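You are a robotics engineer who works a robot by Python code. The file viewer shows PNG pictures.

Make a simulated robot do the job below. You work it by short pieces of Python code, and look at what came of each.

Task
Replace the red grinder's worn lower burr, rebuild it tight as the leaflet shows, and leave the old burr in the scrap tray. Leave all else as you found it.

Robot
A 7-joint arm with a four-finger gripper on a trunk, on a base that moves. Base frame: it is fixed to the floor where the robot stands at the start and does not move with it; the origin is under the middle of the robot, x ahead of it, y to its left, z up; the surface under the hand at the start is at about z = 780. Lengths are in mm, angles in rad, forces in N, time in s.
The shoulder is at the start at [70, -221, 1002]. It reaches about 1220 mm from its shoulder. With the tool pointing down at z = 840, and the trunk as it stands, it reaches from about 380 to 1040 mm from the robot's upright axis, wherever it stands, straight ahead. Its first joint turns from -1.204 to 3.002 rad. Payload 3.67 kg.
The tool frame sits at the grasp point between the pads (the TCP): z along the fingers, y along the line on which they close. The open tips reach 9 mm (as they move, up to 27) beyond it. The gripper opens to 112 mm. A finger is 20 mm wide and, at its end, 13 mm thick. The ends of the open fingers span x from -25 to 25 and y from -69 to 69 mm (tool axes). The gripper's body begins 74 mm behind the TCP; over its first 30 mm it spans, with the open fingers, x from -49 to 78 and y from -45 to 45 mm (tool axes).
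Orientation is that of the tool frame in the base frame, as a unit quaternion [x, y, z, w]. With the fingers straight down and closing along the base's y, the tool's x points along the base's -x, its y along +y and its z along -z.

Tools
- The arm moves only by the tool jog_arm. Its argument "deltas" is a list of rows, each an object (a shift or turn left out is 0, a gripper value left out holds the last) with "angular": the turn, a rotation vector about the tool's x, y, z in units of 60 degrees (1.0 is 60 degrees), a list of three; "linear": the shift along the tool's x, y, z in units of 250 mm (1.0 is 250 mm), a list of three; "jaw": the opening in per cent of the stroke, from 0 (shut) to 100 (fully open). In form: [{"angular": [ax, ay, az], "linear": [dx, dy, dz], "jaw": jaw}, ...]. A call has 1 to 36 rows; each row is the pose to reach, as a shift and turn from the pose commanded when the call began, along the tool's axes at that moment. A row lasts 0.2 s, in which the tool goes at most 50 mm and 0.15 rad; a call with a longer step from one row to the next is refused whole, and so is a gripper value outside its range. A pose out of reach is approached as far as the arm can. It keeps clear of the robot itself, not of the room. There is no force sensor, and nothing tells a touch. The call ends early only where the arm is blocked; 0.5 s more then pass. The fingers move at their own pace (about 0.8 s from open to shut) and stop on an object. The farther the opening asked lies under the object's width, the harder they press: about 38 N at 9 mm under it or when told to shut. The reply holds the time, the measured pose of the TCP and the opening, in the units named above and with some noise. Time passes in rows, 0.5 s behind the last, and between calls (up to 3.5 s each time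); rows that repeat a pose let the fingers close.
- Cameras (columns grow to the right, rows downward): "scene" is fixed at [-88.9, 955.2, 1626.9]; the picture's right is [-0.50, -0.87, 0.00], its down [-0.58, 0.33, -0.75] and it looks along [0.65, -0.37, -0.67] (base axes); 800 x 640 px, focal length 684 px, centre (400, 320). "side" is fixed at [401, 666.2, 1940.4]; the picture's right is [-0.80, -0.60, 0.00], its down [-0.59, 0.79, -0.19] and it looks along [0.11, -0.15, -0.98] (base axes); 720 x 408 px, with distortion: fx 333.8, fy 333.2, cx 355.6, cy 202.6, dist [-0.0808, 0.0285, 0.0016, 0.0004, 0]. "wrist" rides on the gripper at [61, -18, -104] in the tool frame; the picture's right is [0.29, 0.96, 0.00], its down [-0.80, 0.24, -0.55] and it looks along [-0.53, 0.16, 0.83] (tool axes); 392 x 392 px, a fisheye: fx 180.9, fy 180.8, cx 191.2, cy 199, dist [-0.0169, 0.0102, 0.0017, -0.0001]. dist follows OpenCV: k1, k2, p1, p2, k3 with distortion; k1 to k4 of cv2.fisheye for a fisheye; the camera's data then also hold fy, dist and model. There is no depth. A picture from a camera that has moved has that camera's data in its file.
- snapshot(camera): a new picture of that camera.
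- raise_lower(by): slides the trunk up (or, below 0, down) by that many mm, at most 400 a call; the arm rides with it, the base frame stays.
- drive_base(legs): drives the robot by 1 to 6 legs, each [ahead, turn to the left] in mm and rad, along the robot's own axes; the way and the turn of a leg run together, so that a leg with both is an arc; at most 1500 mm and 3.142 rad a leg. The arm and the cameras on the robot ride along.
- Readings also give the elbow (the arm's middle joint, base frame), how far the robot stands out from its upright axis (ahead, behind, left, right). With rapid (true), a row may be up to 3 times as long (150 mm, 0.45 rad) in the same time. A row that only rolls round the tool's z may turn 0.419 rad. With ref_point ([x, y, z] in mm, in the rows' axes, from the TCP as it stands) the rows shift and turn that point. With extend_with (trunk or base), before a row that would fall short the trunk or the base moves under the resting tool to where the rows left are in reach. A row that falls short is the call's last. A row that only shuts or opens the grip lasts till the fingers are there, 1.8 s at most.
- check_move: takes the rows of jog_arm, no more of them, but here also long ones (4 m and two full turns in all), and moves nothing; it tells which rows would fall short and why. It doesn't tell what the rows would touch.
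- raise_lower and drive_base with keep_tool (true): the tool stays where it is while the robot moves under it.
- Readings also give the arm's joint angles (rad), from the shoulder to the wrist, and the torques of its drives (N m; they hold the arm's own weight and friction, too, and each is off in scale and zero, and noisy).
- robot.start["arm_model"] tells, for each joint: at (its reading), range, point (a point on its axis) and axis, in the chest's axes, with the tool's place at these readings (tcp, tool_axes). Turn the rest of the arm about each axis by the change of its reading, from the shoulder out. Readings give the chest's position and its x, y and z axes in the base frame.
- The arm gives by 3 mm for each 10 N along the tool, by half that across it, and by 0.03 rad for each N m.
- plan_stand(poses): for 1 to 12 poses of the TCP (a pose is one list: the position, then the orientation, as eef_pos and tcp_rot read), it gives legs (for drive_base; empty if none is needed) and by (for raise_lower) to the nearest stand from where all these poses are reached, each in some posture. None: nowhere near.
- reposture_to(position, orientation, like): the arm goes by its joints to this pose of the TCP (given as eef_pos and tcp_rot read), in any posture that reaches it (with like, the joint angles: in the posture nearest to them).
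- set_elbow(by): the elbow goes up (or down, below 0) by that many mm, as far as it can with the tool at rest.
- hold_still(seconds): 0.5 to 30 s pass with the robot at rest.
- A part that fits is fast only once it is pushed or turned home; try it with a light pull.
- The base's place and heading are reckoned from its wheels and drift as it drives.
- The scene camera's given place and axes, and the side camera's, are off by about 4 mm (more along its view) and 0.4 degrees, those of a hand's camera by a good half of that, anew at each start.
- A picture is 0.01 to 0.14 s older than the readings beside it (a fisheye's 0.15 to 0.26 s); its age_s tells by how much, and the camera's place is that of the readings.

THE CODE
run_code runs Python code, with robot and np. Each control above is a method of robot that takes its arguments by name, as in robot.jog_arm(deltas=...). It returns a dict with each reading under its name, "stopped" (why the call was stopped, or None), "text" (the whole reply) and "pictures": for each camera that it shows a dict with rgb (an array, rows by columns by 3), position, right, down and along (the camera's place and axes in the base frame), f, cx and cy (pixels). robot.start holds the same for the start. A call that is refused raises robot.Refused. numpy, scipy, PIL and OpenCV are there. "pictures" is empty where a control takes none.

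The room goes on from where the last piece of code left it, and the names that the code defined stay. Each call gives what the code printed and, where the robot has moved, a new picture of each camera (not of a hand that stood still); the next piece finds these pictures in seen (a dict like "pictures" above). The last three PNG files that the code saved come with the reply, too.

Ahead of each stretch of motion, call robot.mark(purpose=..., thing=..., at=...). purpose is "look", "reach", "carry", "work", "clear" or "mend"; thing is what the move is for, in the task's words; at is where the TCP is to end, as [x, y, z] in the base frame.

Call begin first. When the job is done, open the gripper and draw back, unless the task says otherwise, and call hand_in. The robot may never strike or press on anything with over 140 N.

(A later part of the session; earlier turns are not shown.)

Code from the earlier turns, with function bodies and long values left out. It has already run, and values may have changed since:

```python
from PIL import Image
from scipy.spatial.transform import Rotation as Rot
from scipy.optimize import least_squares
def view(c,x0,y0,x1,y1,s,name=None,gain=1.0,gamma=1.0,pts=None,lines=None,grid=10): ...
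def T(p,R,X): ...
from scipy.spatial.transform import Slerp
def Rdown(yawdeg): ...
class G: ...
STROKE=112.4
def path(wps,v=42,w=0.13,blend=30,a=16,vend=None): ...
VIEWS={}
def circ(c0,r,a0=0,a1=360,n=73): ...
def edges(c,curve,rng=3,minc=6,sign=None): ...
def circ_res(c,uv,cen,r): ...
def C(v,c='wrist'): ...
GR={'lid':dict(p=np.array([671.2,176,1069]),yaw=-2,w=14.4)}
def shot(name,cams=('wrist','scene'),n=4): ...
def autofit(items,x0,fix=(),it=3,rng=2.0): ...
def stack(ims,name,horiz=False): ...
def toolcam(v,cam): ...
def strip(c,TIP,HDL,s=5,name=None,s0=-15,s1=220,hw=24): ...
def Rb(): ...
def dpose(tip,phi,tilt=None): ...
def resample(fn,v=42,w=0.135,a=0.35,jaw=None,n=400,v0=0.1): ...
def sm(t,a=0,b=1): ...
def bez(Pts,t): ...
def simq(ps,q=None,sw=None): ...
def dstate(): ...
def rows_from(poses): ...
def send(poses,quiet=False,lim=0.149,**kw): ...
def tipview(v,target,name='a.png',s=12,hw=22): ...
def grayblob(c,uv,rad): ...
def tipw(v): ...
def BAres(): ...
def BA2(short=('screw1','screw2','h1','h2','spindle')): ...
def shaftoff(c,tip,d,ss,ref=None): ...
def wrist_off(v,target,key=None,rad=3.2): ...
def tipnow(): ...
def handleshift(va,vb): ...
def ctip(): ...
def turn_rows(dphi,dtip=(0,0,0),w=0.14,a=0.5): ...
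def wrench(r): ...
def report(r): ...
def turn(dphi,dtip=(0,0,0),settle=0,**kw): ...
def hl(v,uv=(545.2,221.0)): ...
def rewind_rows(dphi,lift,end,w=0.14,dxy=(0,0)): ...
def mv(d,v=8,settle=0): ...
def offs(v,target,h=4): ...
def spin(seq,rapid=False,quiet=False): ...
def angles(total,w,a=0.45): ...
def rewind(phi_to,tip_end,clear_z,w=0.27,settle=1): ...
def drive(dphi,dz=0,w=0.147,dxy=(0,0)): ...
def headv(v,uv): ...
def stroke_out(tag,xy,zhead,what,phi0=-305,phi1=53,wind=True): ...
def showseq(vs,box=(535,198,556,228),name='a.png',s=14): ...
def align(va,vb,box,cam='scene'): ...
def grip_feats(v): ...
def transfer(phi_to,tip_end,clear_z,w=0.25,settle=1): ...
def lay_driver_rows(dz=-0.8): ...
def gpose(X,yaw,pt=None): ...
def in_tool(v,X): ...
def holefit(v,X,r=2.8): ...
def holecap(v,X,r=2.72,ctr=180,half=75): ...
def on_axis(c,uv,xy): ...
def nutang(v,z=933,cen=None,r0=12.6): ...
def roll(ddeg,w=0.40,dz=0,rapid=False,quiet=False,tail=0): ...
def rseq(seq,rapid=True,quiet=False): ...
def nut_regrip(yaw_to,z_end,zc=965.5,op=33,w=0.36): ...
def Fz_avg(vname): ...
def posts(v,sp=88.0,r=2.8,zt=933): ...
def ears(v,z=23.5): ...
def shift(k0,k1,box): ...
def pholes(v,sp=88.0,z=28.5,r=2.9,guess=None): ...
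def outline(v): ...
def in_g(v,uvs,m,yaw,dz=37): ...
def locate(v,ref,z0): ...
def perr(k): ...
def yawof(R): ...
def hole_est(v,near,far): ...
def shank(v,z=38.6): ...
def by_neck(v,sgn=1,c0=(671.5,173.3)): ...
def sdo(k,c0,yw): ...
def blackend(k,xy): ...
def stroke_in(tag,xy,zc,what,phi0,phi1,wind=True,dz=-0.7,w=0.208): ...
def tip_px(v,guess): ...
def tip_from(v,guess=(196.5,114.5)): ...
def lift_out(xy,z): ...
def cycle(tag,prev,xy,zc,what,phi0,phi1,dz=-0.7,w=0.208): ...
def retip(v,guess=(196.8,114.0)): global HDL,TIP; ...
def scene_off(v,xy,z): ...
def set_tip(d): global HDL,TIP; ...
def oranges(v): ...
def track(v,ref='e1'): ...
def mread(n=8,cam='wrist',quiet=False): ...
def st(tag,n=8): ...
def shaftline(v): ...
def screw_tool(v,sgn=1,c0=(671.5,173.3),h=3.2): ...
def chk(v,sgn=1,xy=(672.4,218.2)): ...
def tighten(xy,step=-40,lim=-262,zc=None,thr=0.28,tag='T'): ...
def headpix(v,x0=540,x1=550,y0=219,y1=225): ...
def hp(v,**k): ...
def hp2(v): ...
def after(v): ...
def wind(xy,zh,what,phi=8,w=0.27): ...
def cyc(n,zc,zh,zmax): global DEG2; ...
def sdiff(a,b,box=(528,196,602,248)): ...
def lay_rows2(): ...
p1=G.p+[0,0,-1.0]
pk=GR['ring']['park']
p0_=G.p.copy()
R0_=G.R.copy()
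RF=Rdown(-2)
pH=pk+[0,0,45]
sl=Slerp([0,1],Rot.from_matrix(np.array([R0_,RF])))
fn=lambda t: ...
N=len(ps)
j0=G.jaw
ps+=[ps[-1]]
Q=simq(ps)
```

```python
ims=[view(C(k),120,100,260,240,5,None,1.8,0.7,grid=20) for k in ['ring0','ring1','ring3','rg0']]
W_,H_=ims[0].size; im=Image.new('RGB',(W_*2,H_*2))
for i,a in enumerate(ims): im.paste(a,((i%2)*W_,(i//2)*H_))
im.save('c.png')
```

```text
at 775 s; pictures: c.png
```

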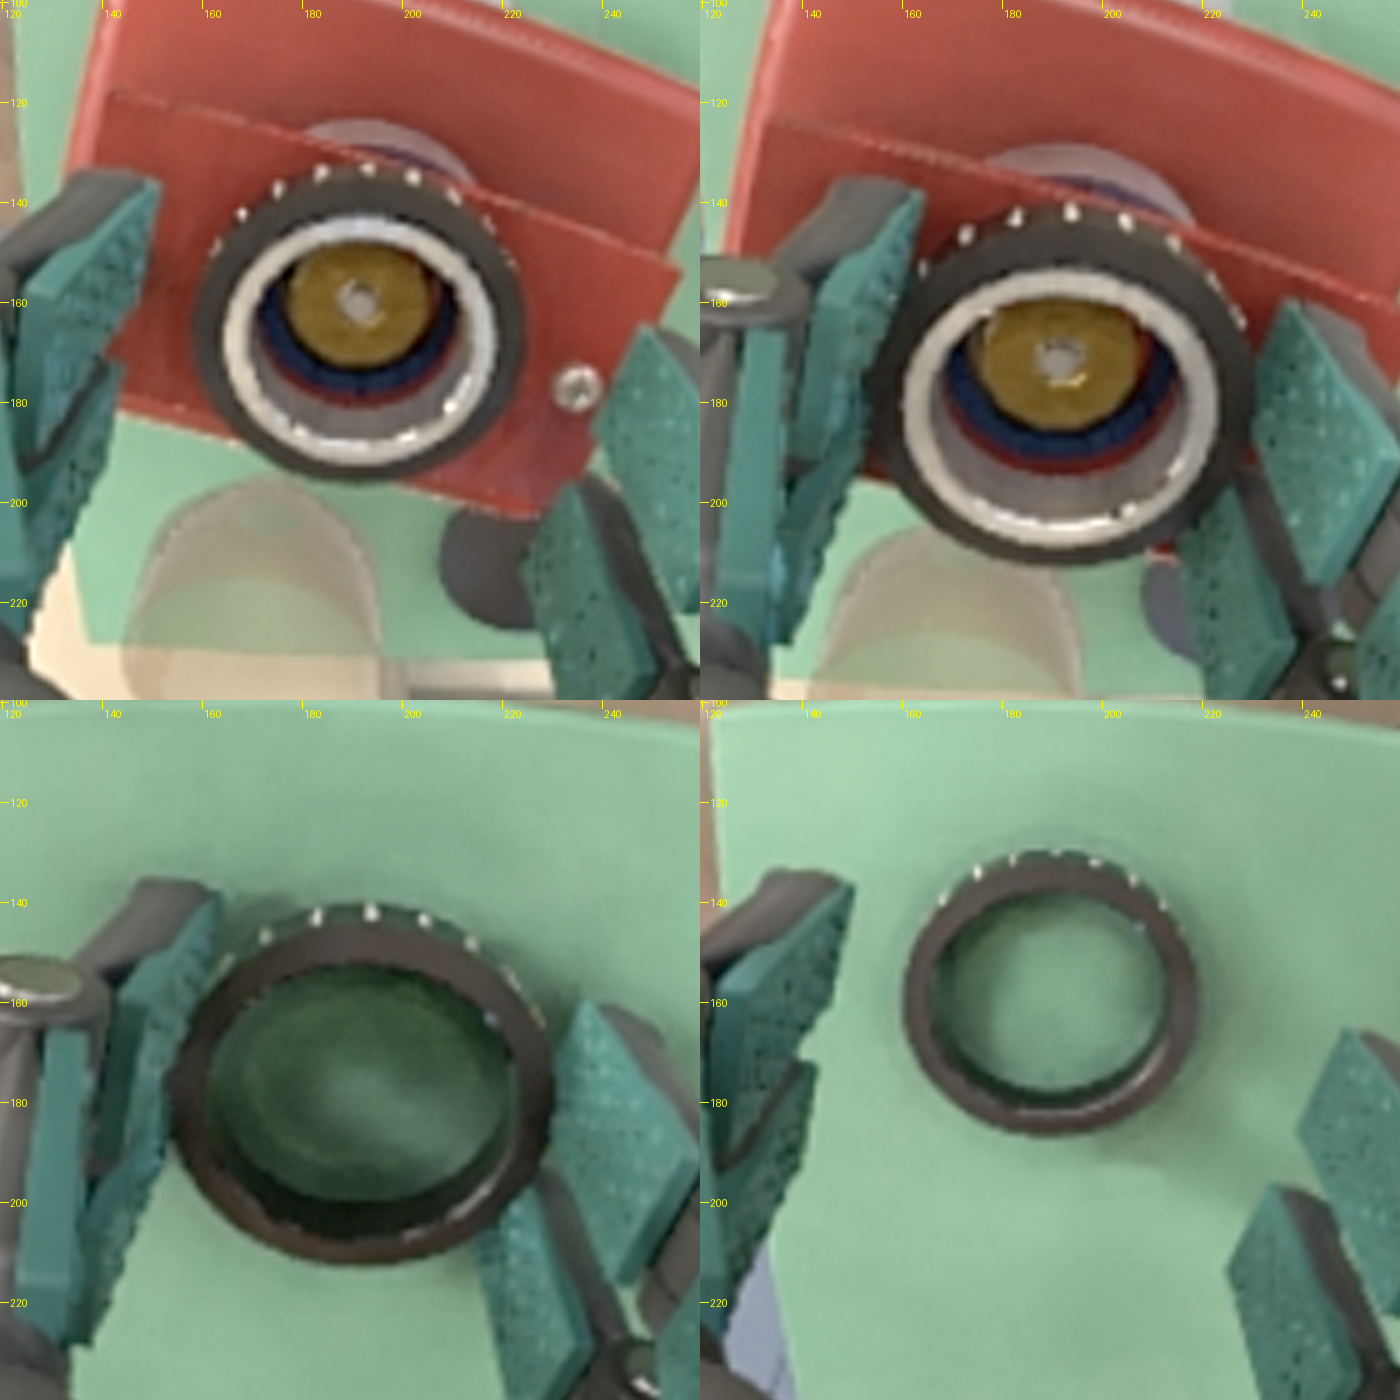

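```python
def ringfit(v,c0,ro=29.0,ri=23.8,fix=(),rng=2.0):
    c=C(v); x=np.array([*c0,ro,ri],float)
    for it in range(4):
        eo=edges(c,circ(x[:3],x[3],-65,50,24),rng=rng); ei=edges(c,circ(x[:3],x[4],115,240,24),rng=rng)
        fr=[i for i in range(5) if i not in fix]
        def f(y):
            z=x.copy(); z[fr]=y; return np.r_[circ_res(c,eo,z[:3],z[3]),circ_res(c,ei,z[:3],z[4])]
        s=least_squares(f,x[fr],loss='soft_l1',f_scale=0.3); x[fr]=s.x
    return x,np.sqrt(np.mean(s.fun**2)).round(2),len(eo),len(ei)
ims=[]
for v,c0 in [('ring3',[451,73,791.5]),('rg0',[450.5,73,791.5])]:
    x,e,n1,n2=ringfit(v,c0,fix=(2,)); print(v,x.round(2),e,n1,n2,'in tool',in_tool(v,x[:3]).round(2))
    ims.append(view(C(v),140,115,245,225,7,None,1.8,0.7,grid=20,lines=[circ(x[:3],x[3]),circ(x[:3],x[4])]))
stack(ims,'d.png',True)
for v in ['ring0','ring1','ring2']:
    c=C(v); nk=autofit([(c,0,360)],[671,174.5,953,19],fix=(2,),rng=1.5); print(v,nk,in_tool(v,nk[0][:3]).round(2))
```

```text
ring3 [451.01  73.2  791.5   30.11  23.66] 0.38 24 22 in tool [-0.08  0.01 17.47]
rg0 [451.95  70.26 791.5   29.11  23.75] 0.45 24 23 in tool [-1.87 -2.2  61.74]
ring0 (array([670.11, 174.45, 953.  ,  19.3 ]), 0.33, [60]) [ 0.96 -0.57 38.59]
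ring1 (array([670.3 , 174.65, 953.  ,  19.44]), 0.38, [60]) [ 0.02 -0.55 14.96]
ring2 (array([671.76, 174.99, 953.  ,  19.26]), 0.27, [59]) [-0.31 -0.46 19.53]
at 775 s; pictures: d.png
```

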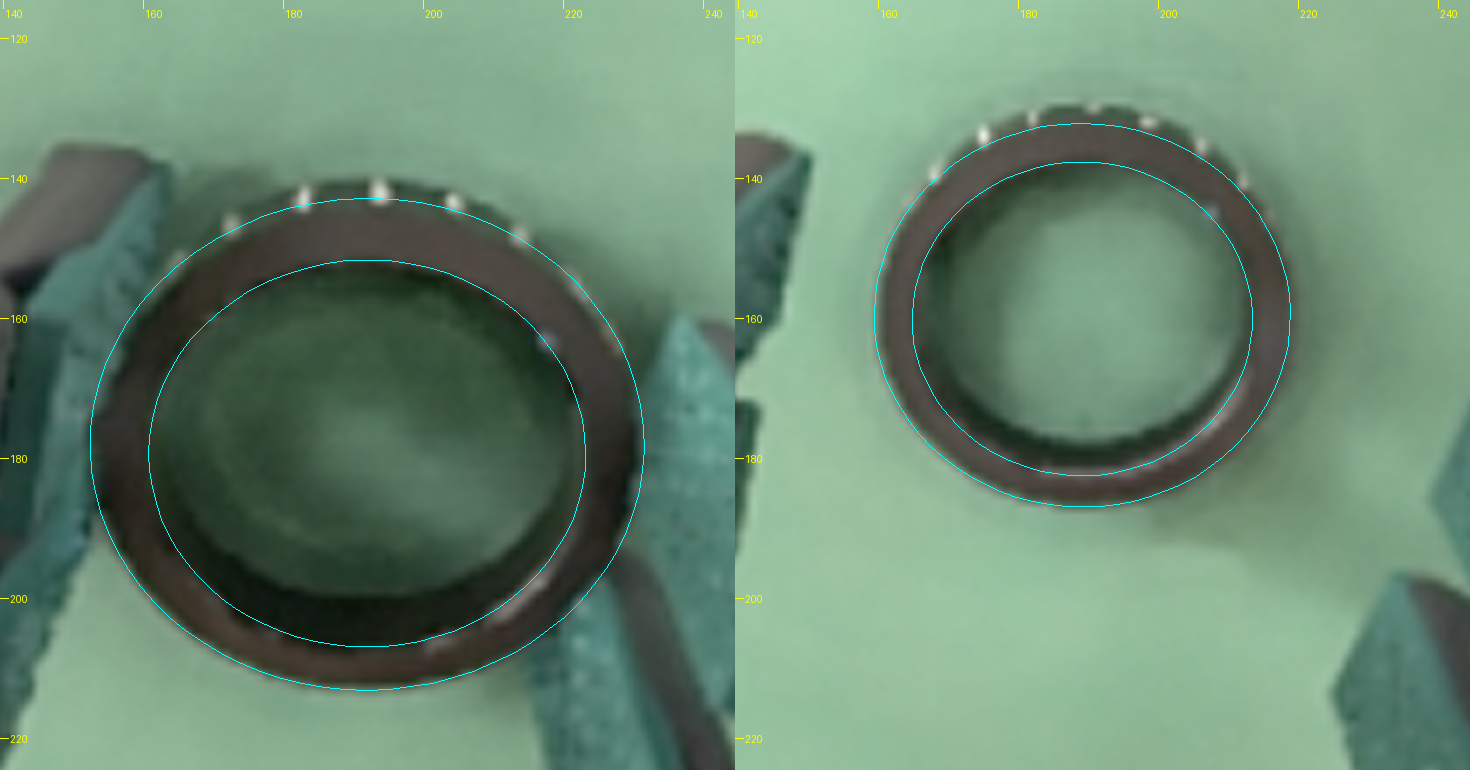

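```python
pg=np.array([452.2,70.9,809.4])
robot.mark(purpose='reach',thing='black ring',at=pg.tolist())
ps=path([(pg+[0,0,20],None,72),(pg,None,67,8)],v=16)
ps+=[(pg,G.R,51/STROKE*100)]*3
r=send(ps)
shot('rg1',n=4)
x,e,n1,n2=ringfit('rg1',[452,71,791.5],fix=(2,)); print(x.round(2),e,in_tool('rg1',x[:3]).round(2))
stack([view(C(k),140,115,245,225,6,None,1.8,0.7,grid=20) for k in ('ring3','rg1')],'d.png',True)
```

```text
t 777.3  cmd [452.2  70.9 784.4] meas [451.65  70.96 783.6 ] rot [ 4. -0. -1.] w 56.5 F [-0.5  0.1 -1.9] Mz 0.04 
      q [1.484, 1.309, 1.066, 2.398, 1.098, 1.201, -1.78] elbow [312.6, -350.4, 1218.8] 1251.3
[450.54  70.99 791.5   29.43  23.71] 0.37 [ 1.34 -0.36 17.05]
at 777 s; pictures: scene, wrist, side, d.png
```

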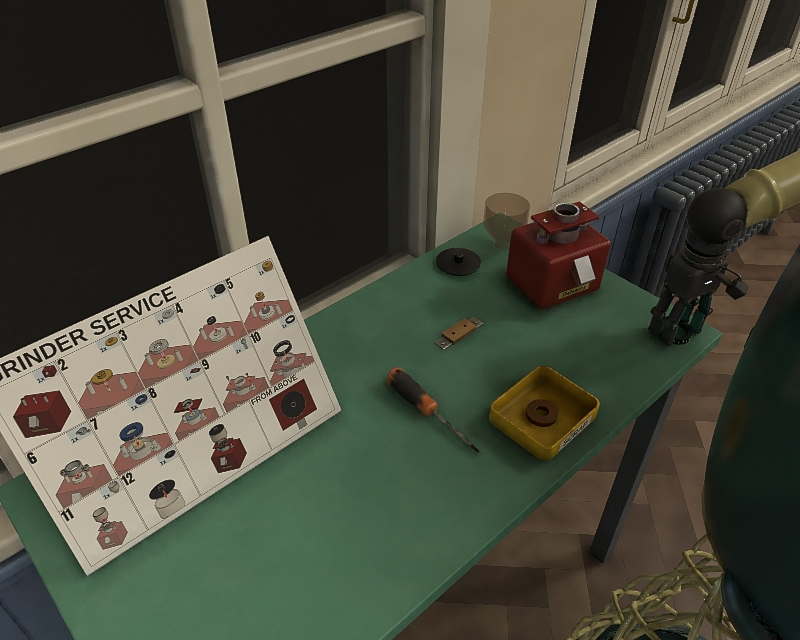

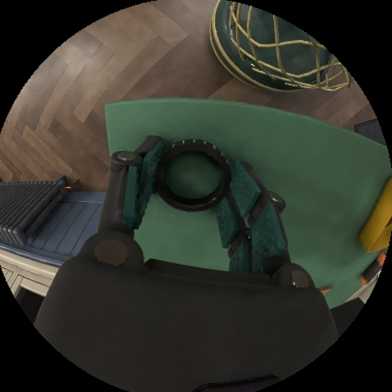

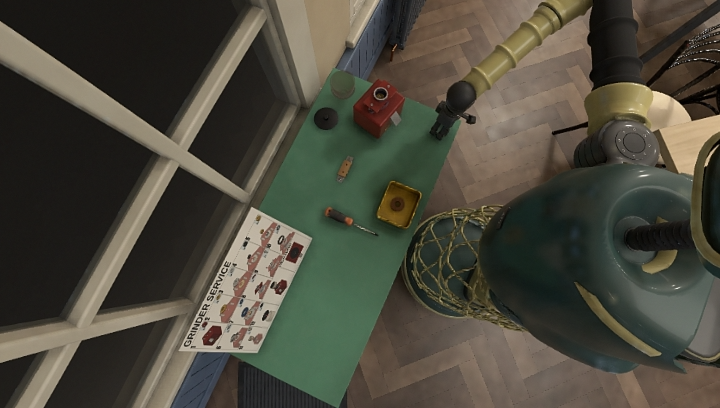

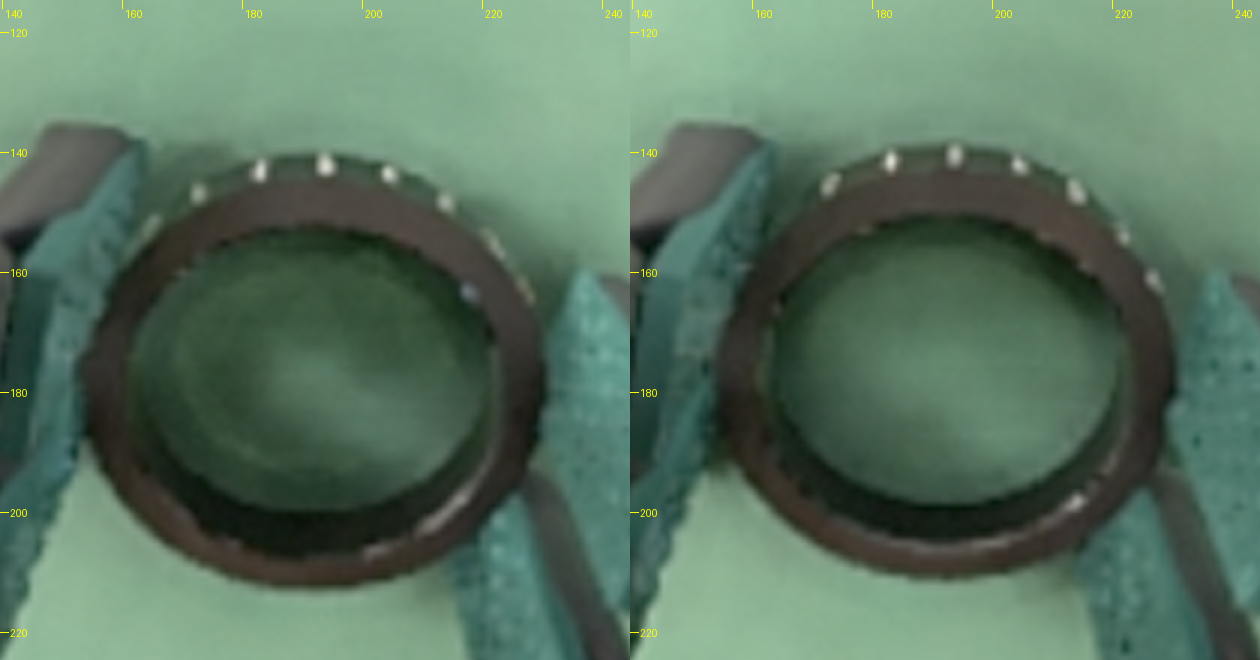

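```python
pH=np.array([671.3,174.6,986.5]); p0_=G.p.copy(); R0_=G.R.copy()
ps=resample(lambda t:(bez([p0_,p0_+[0,0,140],[500,95,1080],[671,174,1070],pH],t),R0_),a=0.3); ps+=[ps[-1]]*2
print([tuple(p.round(0)) for p,R,j in ps])
robot.mark(purpose='carry',thing='black ring onto the neck',at=[671.3,174.6,968])
r=send(ps)
shot('rg2',n=5)
def neck_tool(v,rr=19.2,a0=0,a1=360,c0=(670.3,174.5)):
    c=C(v); nk=autofit([(c,a0,a1)],[*c0,953,rr],fix=(2,),rng=1.5); return nk,in_tool(v,nk[0][:3]).round(2)
print(neck_tool('rg2'))
V=VIEWS['rg2']; cc=T(V['pt'],V['Rt'],np.array([1.3,-0.3,17.05]))
x,e,n1,n2=ringfit('rg2',cc,fix=(2,),rng=1.5); print(x.round(2),e,in_tool('rg2',x[:3]).round(2))
nk=neck_tool('rg2')[0][0]
stack([view(C('rg2'),140,115,245,225,8,None,1.6,0.7,grid=20),view(C('rg2'),140,115,245,225,8,None,1.6,0.7,grid=20,lines=[circ(nk[:3],nk[3]),circ(x[:3],x[4])])],'d.png',True)
```

```text
[(np.float64(452.0), np.float64(71.0), np.float64(820.0)), (np.float64(453.0), np.float64(71.0), np.float64(842.0)), (np.float64(457.0), np.float64(73.0), np.float64(876.0)), (np.float64(466.0), np.float64(78.0), np.float64(916.0)), (np.float64(480.0), np.float64(85.0), np.float64(954.0)), (np.float64(501.0), np.float64(95.0), np.float64(988.0)), (np.float64(529.0), np.float64(108.0), np.float64(1015.0)), (np.float64(562.0), np.float64(123.0), np.float64(1034.0)), (np.float64(599.0), np.float64(141.0), np.float64(1041.0)), (np.float64(636.0), np.float64(158.0), np.float64(1035.0)), (np.float64(661.0), np.float64(170.0), np.float64(1016.0)), (np.float64(670.0), np.float64(174.0), np.float64(997.0)), (np.float64(671.0), np.float64(175.0), np.float64(986.0)), (np.float64(671.0), np.float64(175.0), np.float64(986.0)), (np.float64(671.0), np.float64(175.0), np.float64(986.0))]
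t 780.4  cmd [671.3 174.6 961.5] meas [671.15 174.37 961.2 ] rot [ 4. -0. -1.] w 56.5 F [-0.3  0.1 -1.4] Mz 0.05 
      q [1.714, 0.979, 1.304, 2.023, 1.58, 1.4, -1.934] elbow [448.9, -247.5, 1285.7] 1252.4
((array([671.48, 173.29, 953.  ,  19.3 ]), 0.76, [51]), array([-0.04, -1.36, 32.59]))
[670.44 174.12 968.55  29.1   23.44] 0.49 [ 1.02 -0.51 17.05]
at 780 s; pictures: scene, wrist, side, d.png
```

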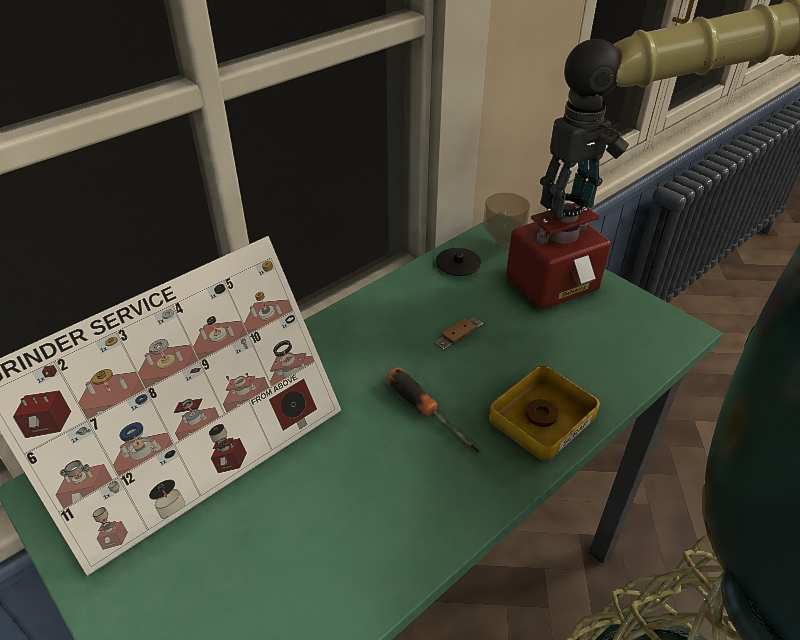

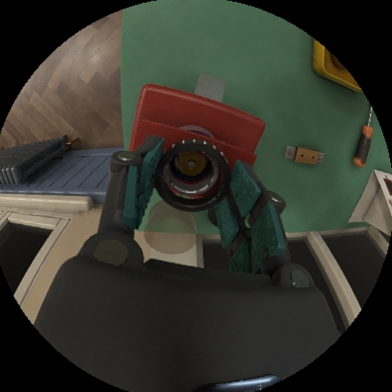

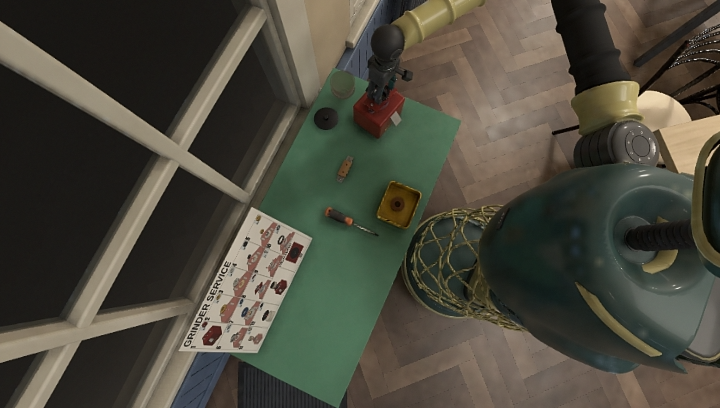

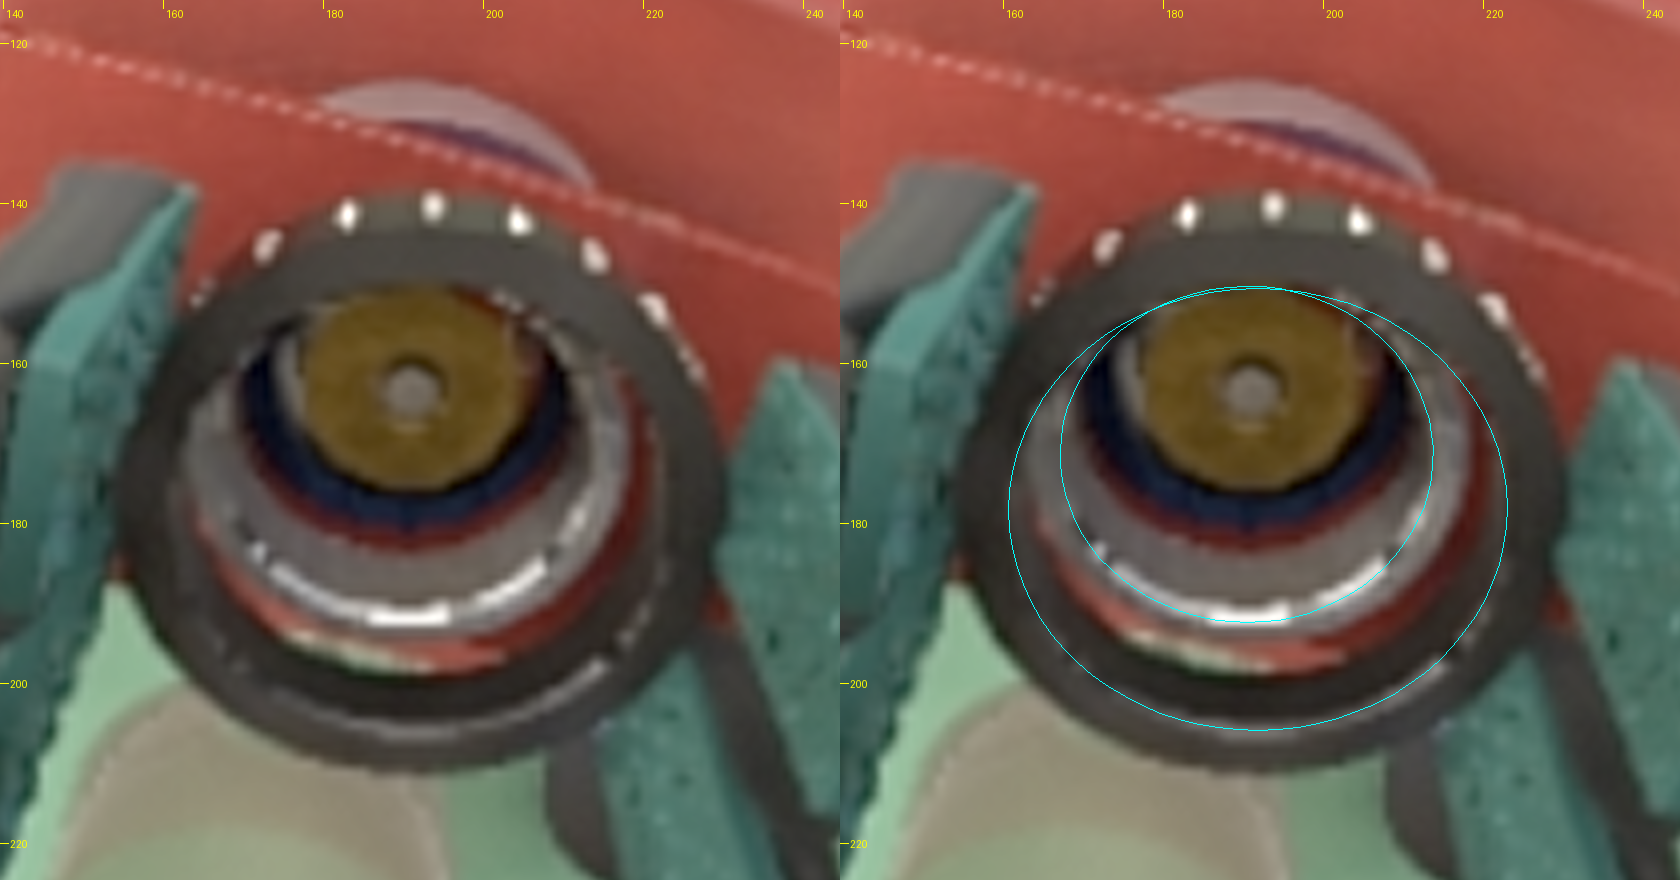

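```python
c=C('rg2'); V=VIEWS['rg2']
nk=autofit([(c,-70,85)],[671,173.6,953,23.2],fix=(2,3),rng=1.5); print(nk,in_tool('rg2',nk[0][:3]).round(2))
cb=T(V['pt'],V['Rt'],np.array([1.2,-0.4,29.0]))
rb=autofit([(c,-50,70)],[*cb,23.7],fix=(2,3),rng=1.5); print(rb,in_tool('rg2',rb[0][:3]).round(2))
c3=C('ring3'); V3=VIEWS['ring3']; cb3=T(V3['pt'],V3['Rt'],np.array([0,0,29.0]))
rb3=autofit([(c3,-50,70)],[*cb3,23.7],fix=(2,3),rng=1.5); print(rb3,in_tool('ring3',rb3[0][:3]).round(2))
for v in ('ring1','ring2','ring0'):
    n1=autofit([(C(v),-70,85)],[670.5,174.6,953,23.2],fix=(2,3),rng=1.5); print(v,n1,in_tool(v,n1[0][:3]).round(2))
view(c,140,115,245,225,8,'d.png',1.6,0.7,grid=20,lines=[circ(nk[0][:3],23.2),circ(rb[0][:3],23.7)])
stack([view(C(k,'scene'),535,180,600,240,12,None,1.4,0.7,grid=10) for k in ('rg2','ring2')],'e.png',True)
```

```text
(array([670.82, 172.8 , 953.  ,  23.2 ]), 0.57, [20]) [ 0.6  -1.88 32.59]
(array([670.86, 174.62, 956.6 ,  23.7 ]), 0.22, [19]) [ 0.62 -0.05 29.  ]
(array([451.83,  73.16, 779.97,  23.7 ]), 0.25, [19]) [-0.92  0.01 29.  ]
ring1 (array([670.84, 174.86, 953.  ,  23.2 ]), 0.14, [25]) [-0.51 -0.32 14.96]
ring2 (array([669.87, 173.27, 953.  ,  23.2 ]), 0.69, [18]) [ 1.52 -2.24 19.52]
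ring0 (array([670.67, 174.66, 953.  ,  23.2 ]), 0.14, [25]) [ 0.41 -0.35 38.59]
at 780 s; pictures: d.png, e.png
```

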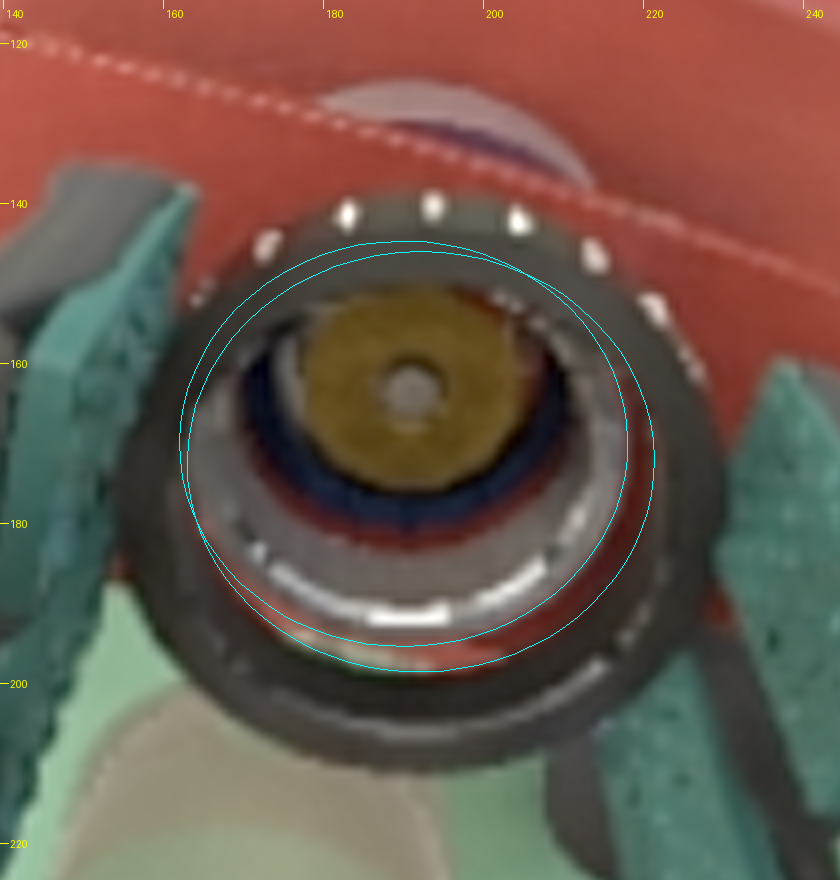

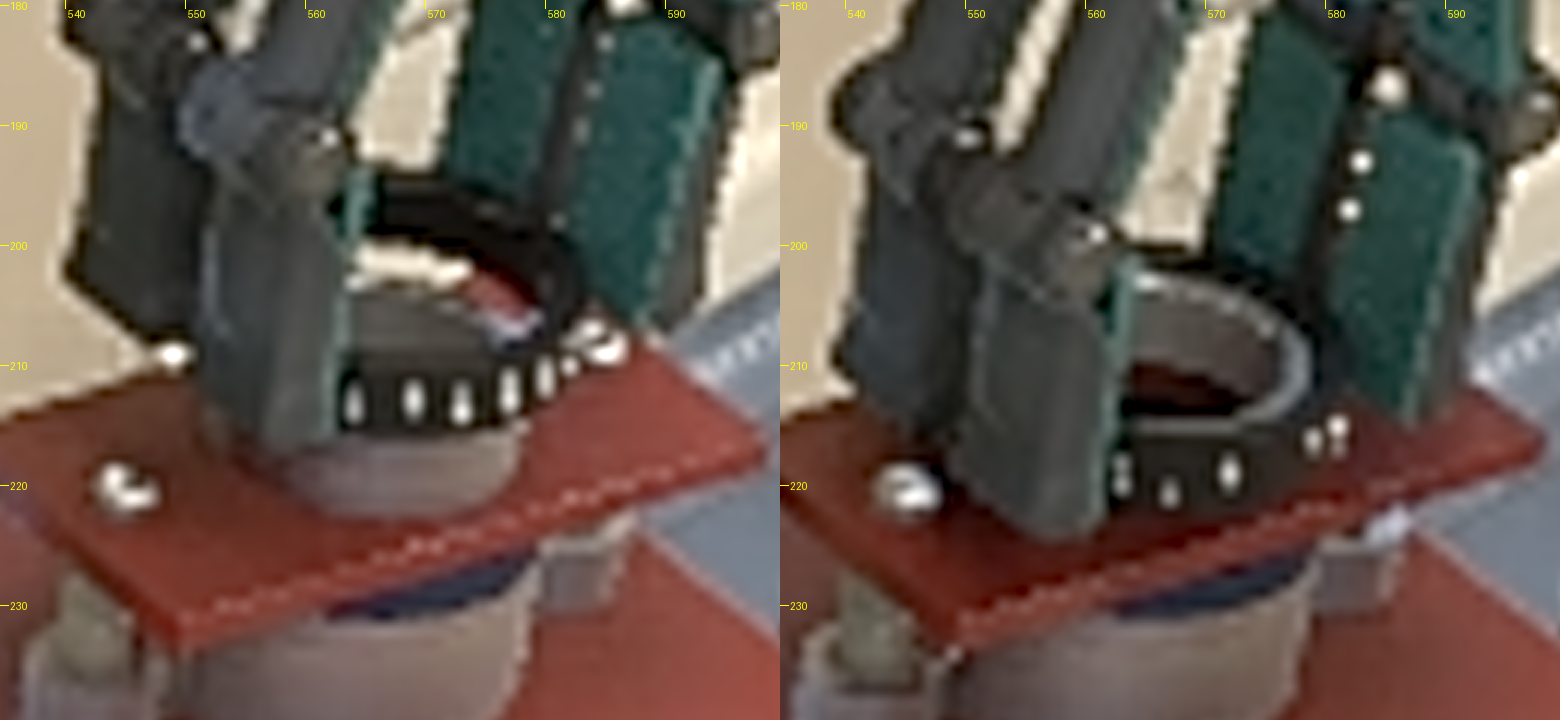

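```python
xy=G.p[:2]+[0.7,-1.15]
r=send([(np.r_[xy,z],G.R,G.jaw) for z in (985.5,983.5,981,978.5)])
if wrench(r)[2]<3:
    r=send([(np.r_[xy,z],G.R,G.jaw) for z in (975.5,972,969.5,968.0)])
shot('rg3',n=4)
stack([view(C(k),140,115,245,225,6,None,1.6,0.7,grid=20) for k in ('ring1','rg3')]+[view(C('rg3','scene'),535,180,600,240,10,None,1.4,0.7,grid=10)],'d.png',True)
```

```text
t 781.5  cmd [672.   173.45 953.5 ] meas [672.75 173.33 952.5 ] rot [ 6. -0. -1.] w 56.5 F [-1.5  1.2 -0.7] Mz -0.09 
      q [1.707, 0.981, 1.297, 2.019, 1.573, 1.389, -1.937] elbow [452.9, -249.4, 1286.0] 1252.4
t 782.6  cmd [672.   173.45 943.  ] meas [671.65 173.17 944.6 ] rot [ 4. -0. -1.] w 56.5 F [-3.2 -1.   1.6] Mz 0.06 
      q [1.696, 0.976, 1.288, 2.016, 1.559, 1.377, -1.936] elbow [455.2, -244.8, 1284.5] 1252.4
at 783 s; pictures: scene, wrist, side, d.png
```

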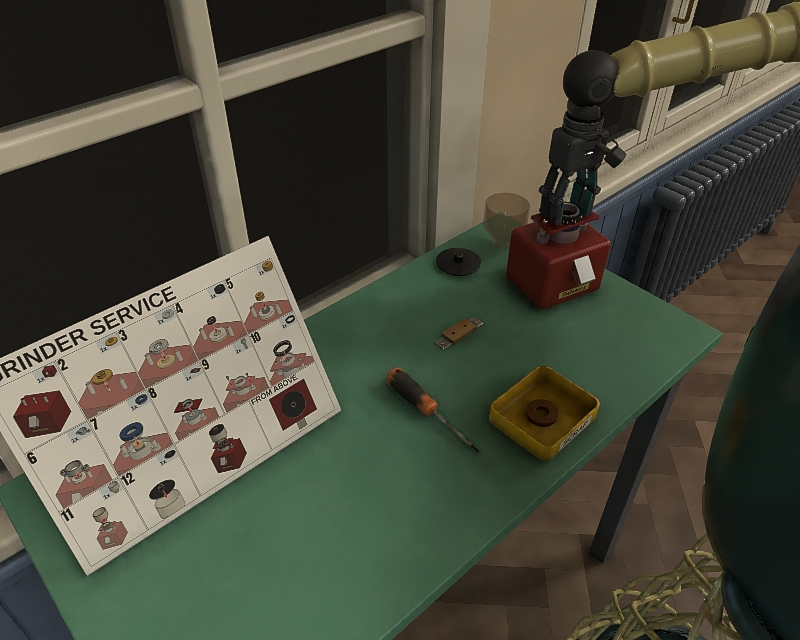

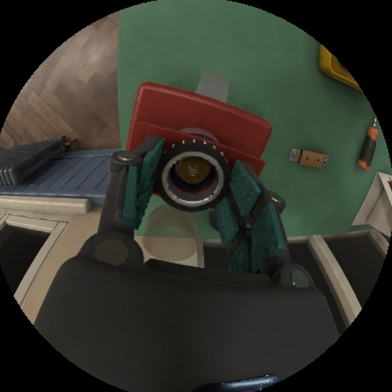

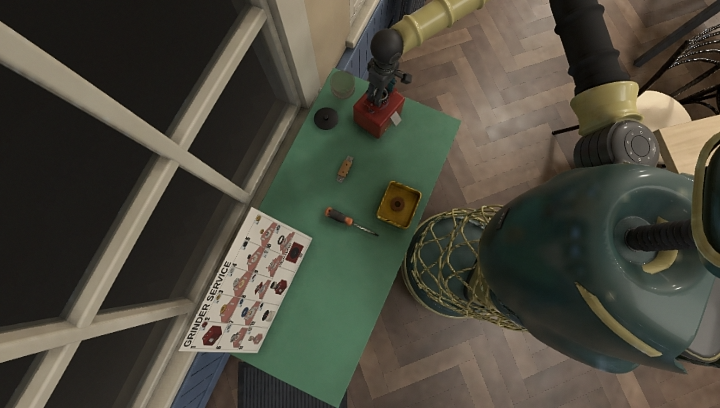

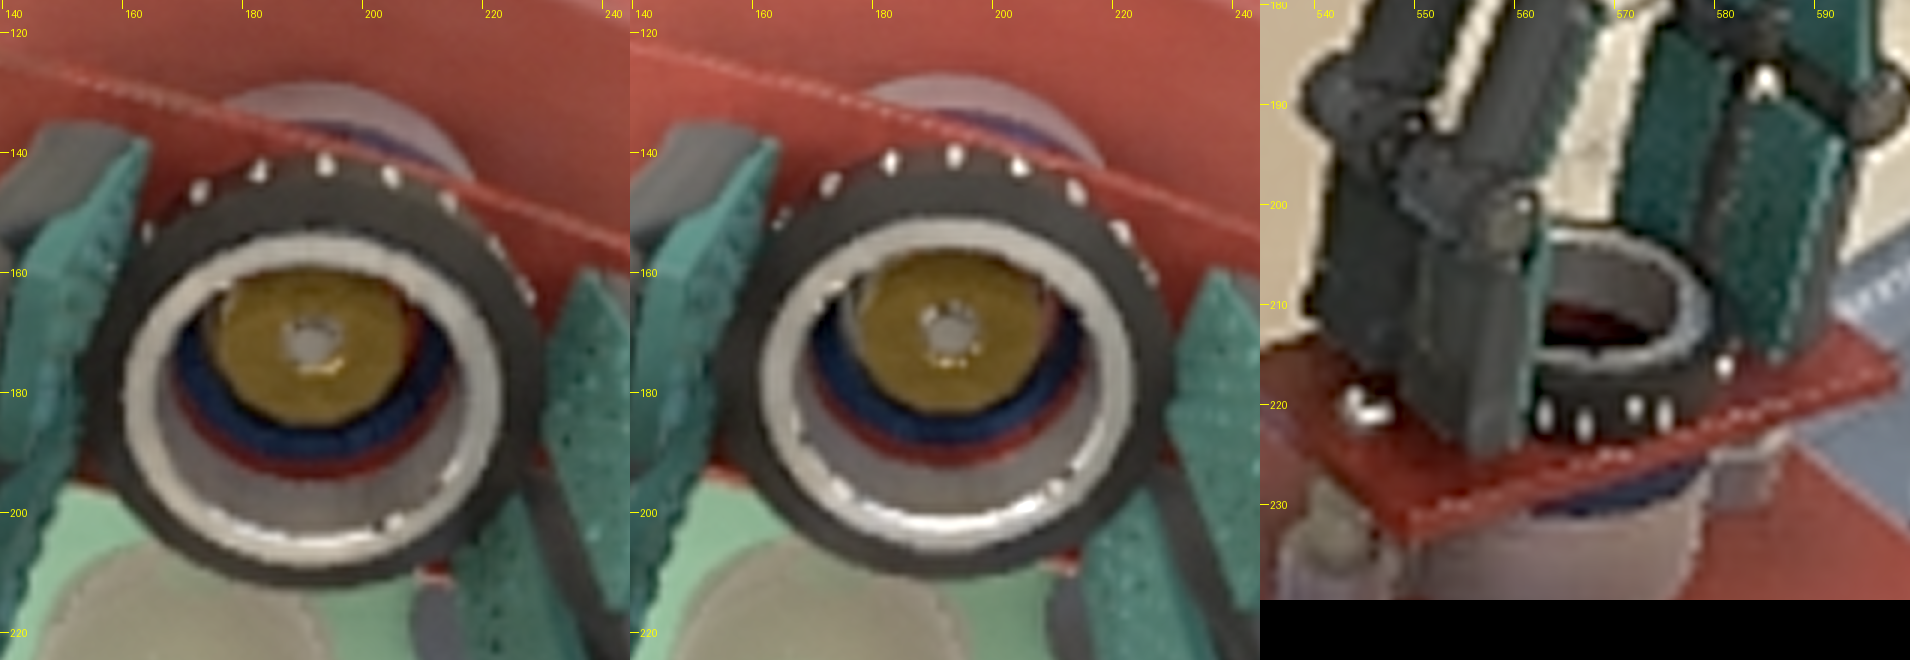

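```python
robot.mark(purpose='work',thing='press the black ring home',at=(G.p+[-0.4,0,-1.6]).tolist())
p1=G.p+[-0.4,0,-1.6]; p2=p1+[0,0,1.4]
r=send([(p1,G.R,G.jaw)]*2)
robot.mark(purpose='clear',thing='let go of the black ring',at=p2.tolist())
r=send([(p2,G.R,57/STROKE*100),(p2,G.R,63/STROKE*100),(p2,G.R,67/STROKE*100)])
shot('rg4',n=3)
pH=GR['hopper']['park']+[0,0,44]; p0_=G.p.copy(); R0_=G.R.copy(); j0=G.jaw
ps=resample(lambda t:(bez([p0_,p0_+[0,0,85],[828,178,1080],pH+[0,0,70],pH],t),R0_),a=0.3); N=len(ps)
ps=[(p,R,j0+(100-j0)*sm((i+1)/N,0.15,0.65)) for i,(p,R,j) in enumerate(ps)]; ps+=[ps[-1]]*2
for p,R,j in ps: print(p.round(0),round(j),end='; ')
print(robot.check_move(deltas=rows_from(ps))['text'])
stack([view(C(k),140,115,245,225,6,None,1.6,0.7,grid=20) for k in ('ring1','rg4')],'d.png',True)
```

```text
t 783.1  cmd [671.6  173.45 941.4 ] meas [671.65 173.12 944.6 ] rot [ 2. -0. -1.] w 56.5 F [-1.9  0.1  4.1] Mz 0.02 
      q [1.698, 0.976, 1.286, 2.016, 1.559, 1.377, -1.934] elbow [455.4, -246.1, 1283.3] 1252.5
t 784.0  cmd [671.6  173.45 942.8 ] meas [671.9  173.17 942.8 ] rot [ 0.  2. -1.] w 66.8 F [ 0.  -0.4 -0.5] Mz 0.04 
      q [1.686, 0.977, 1.3, 2.016, 1.553, 1.386, -1.934] elbow [453.7, -243.7, 1279.4] 1252.3
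[672. 173. 978.] 60; [679. 174. 997.] 61; [ 702.  174. 1021.] 68; [ 739.  175. 1035.] 80; [ 778.  177. 1029.] 91; [ 808.  178. 1003.] 99; [823. 178. 966.] 100; [827. 179. 934.] 100; [828. 179. 913.] 100; [828. 179. 903.] 100; [828. 179. 903.] 100; [828. 179. 903.] 100; every row is in reach
at 784 s; pictures: scene, wrist, side, d.png
```

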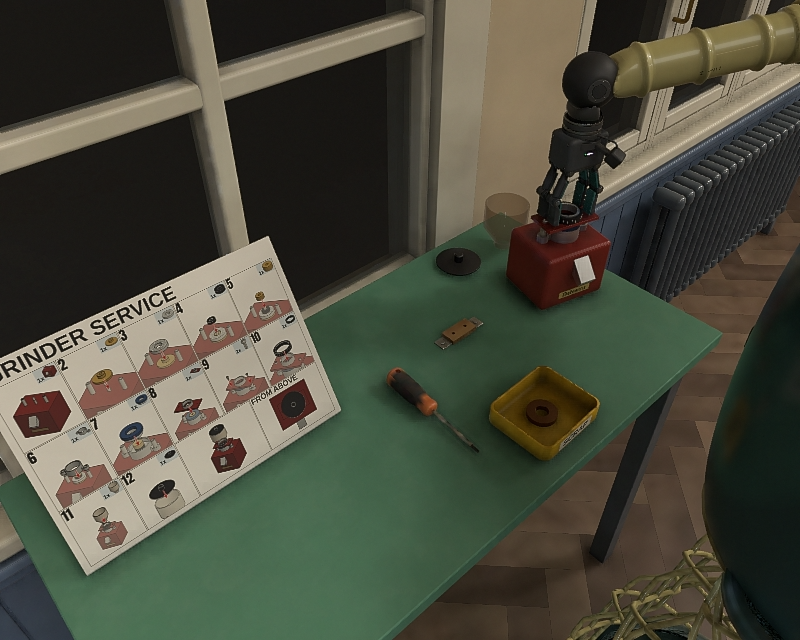

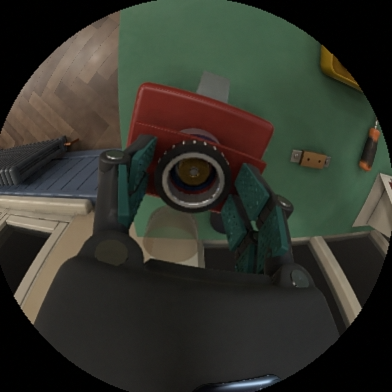

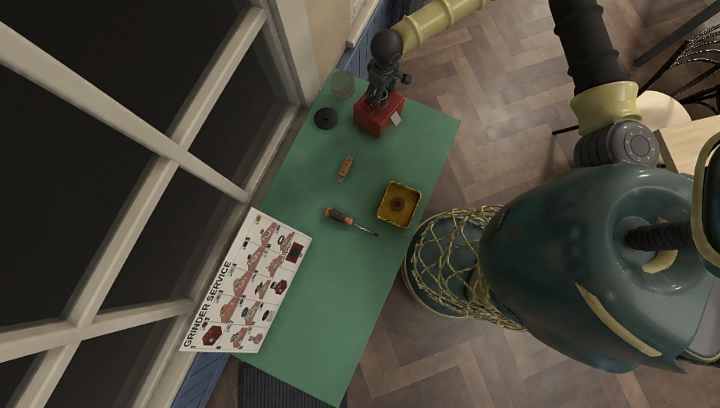

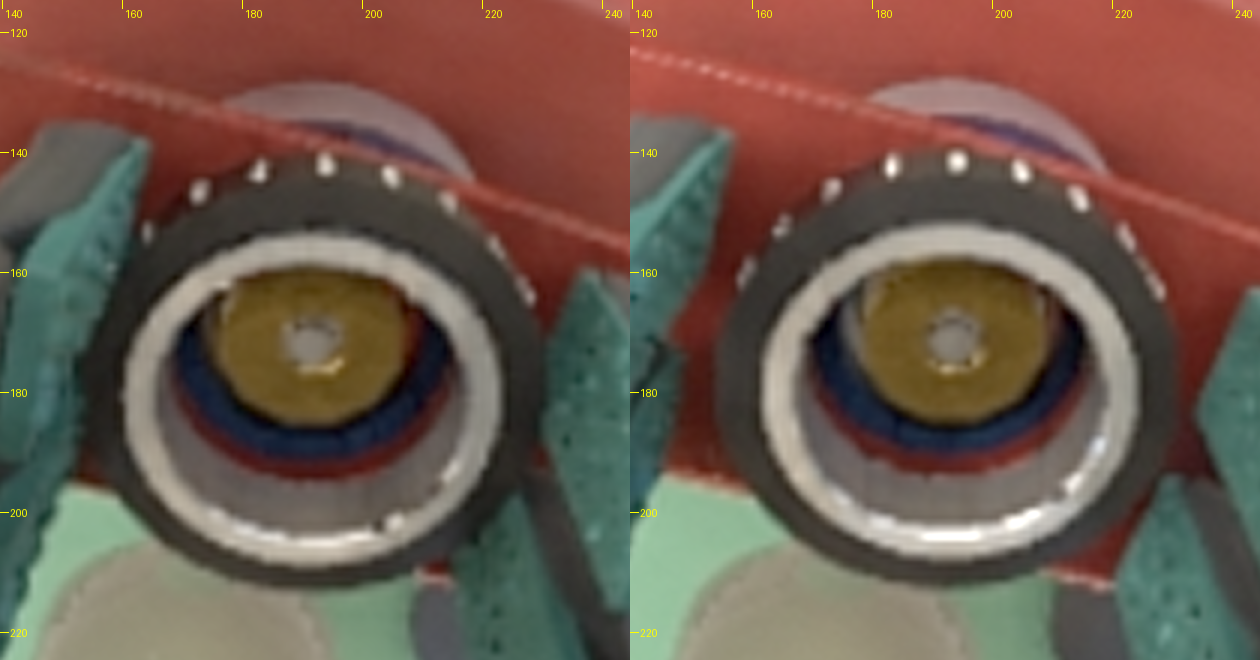

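```python
robot.mark(purpose='reach',thing='hopper',at=pH.tolist())
r=send(ps)
shot('hp0',n=5)
ims=[view(C(k),110,90,280,270,4,None,1.3,0.8,grid=20) for k in ['hop0','hp0','hop1','hop4']]
W_,H_=ims[0].size; im=Image.new('RGB',(W_*2,H_*2))
for i,a in enumerate(ims): im.paste(a,((i%2)*W_,(i//2)*H_))
im.save('c.png')
```

```text
t 786.8  cmd [828.  178.7 877.9] meas [827.54 178.82 879.  ] rot [ 2. -4. -3.] w 110.7 F [-0.2  0.3 -0.9] Mz -0.04 
      q [1.604, 0.784, 1.279, 1.574, 1.592, 1.3, -2.182] elbow [518.9, -167.8, 1250.4] 1248.6
at 787 s; pictures: scene, wrist, side, c.png
```

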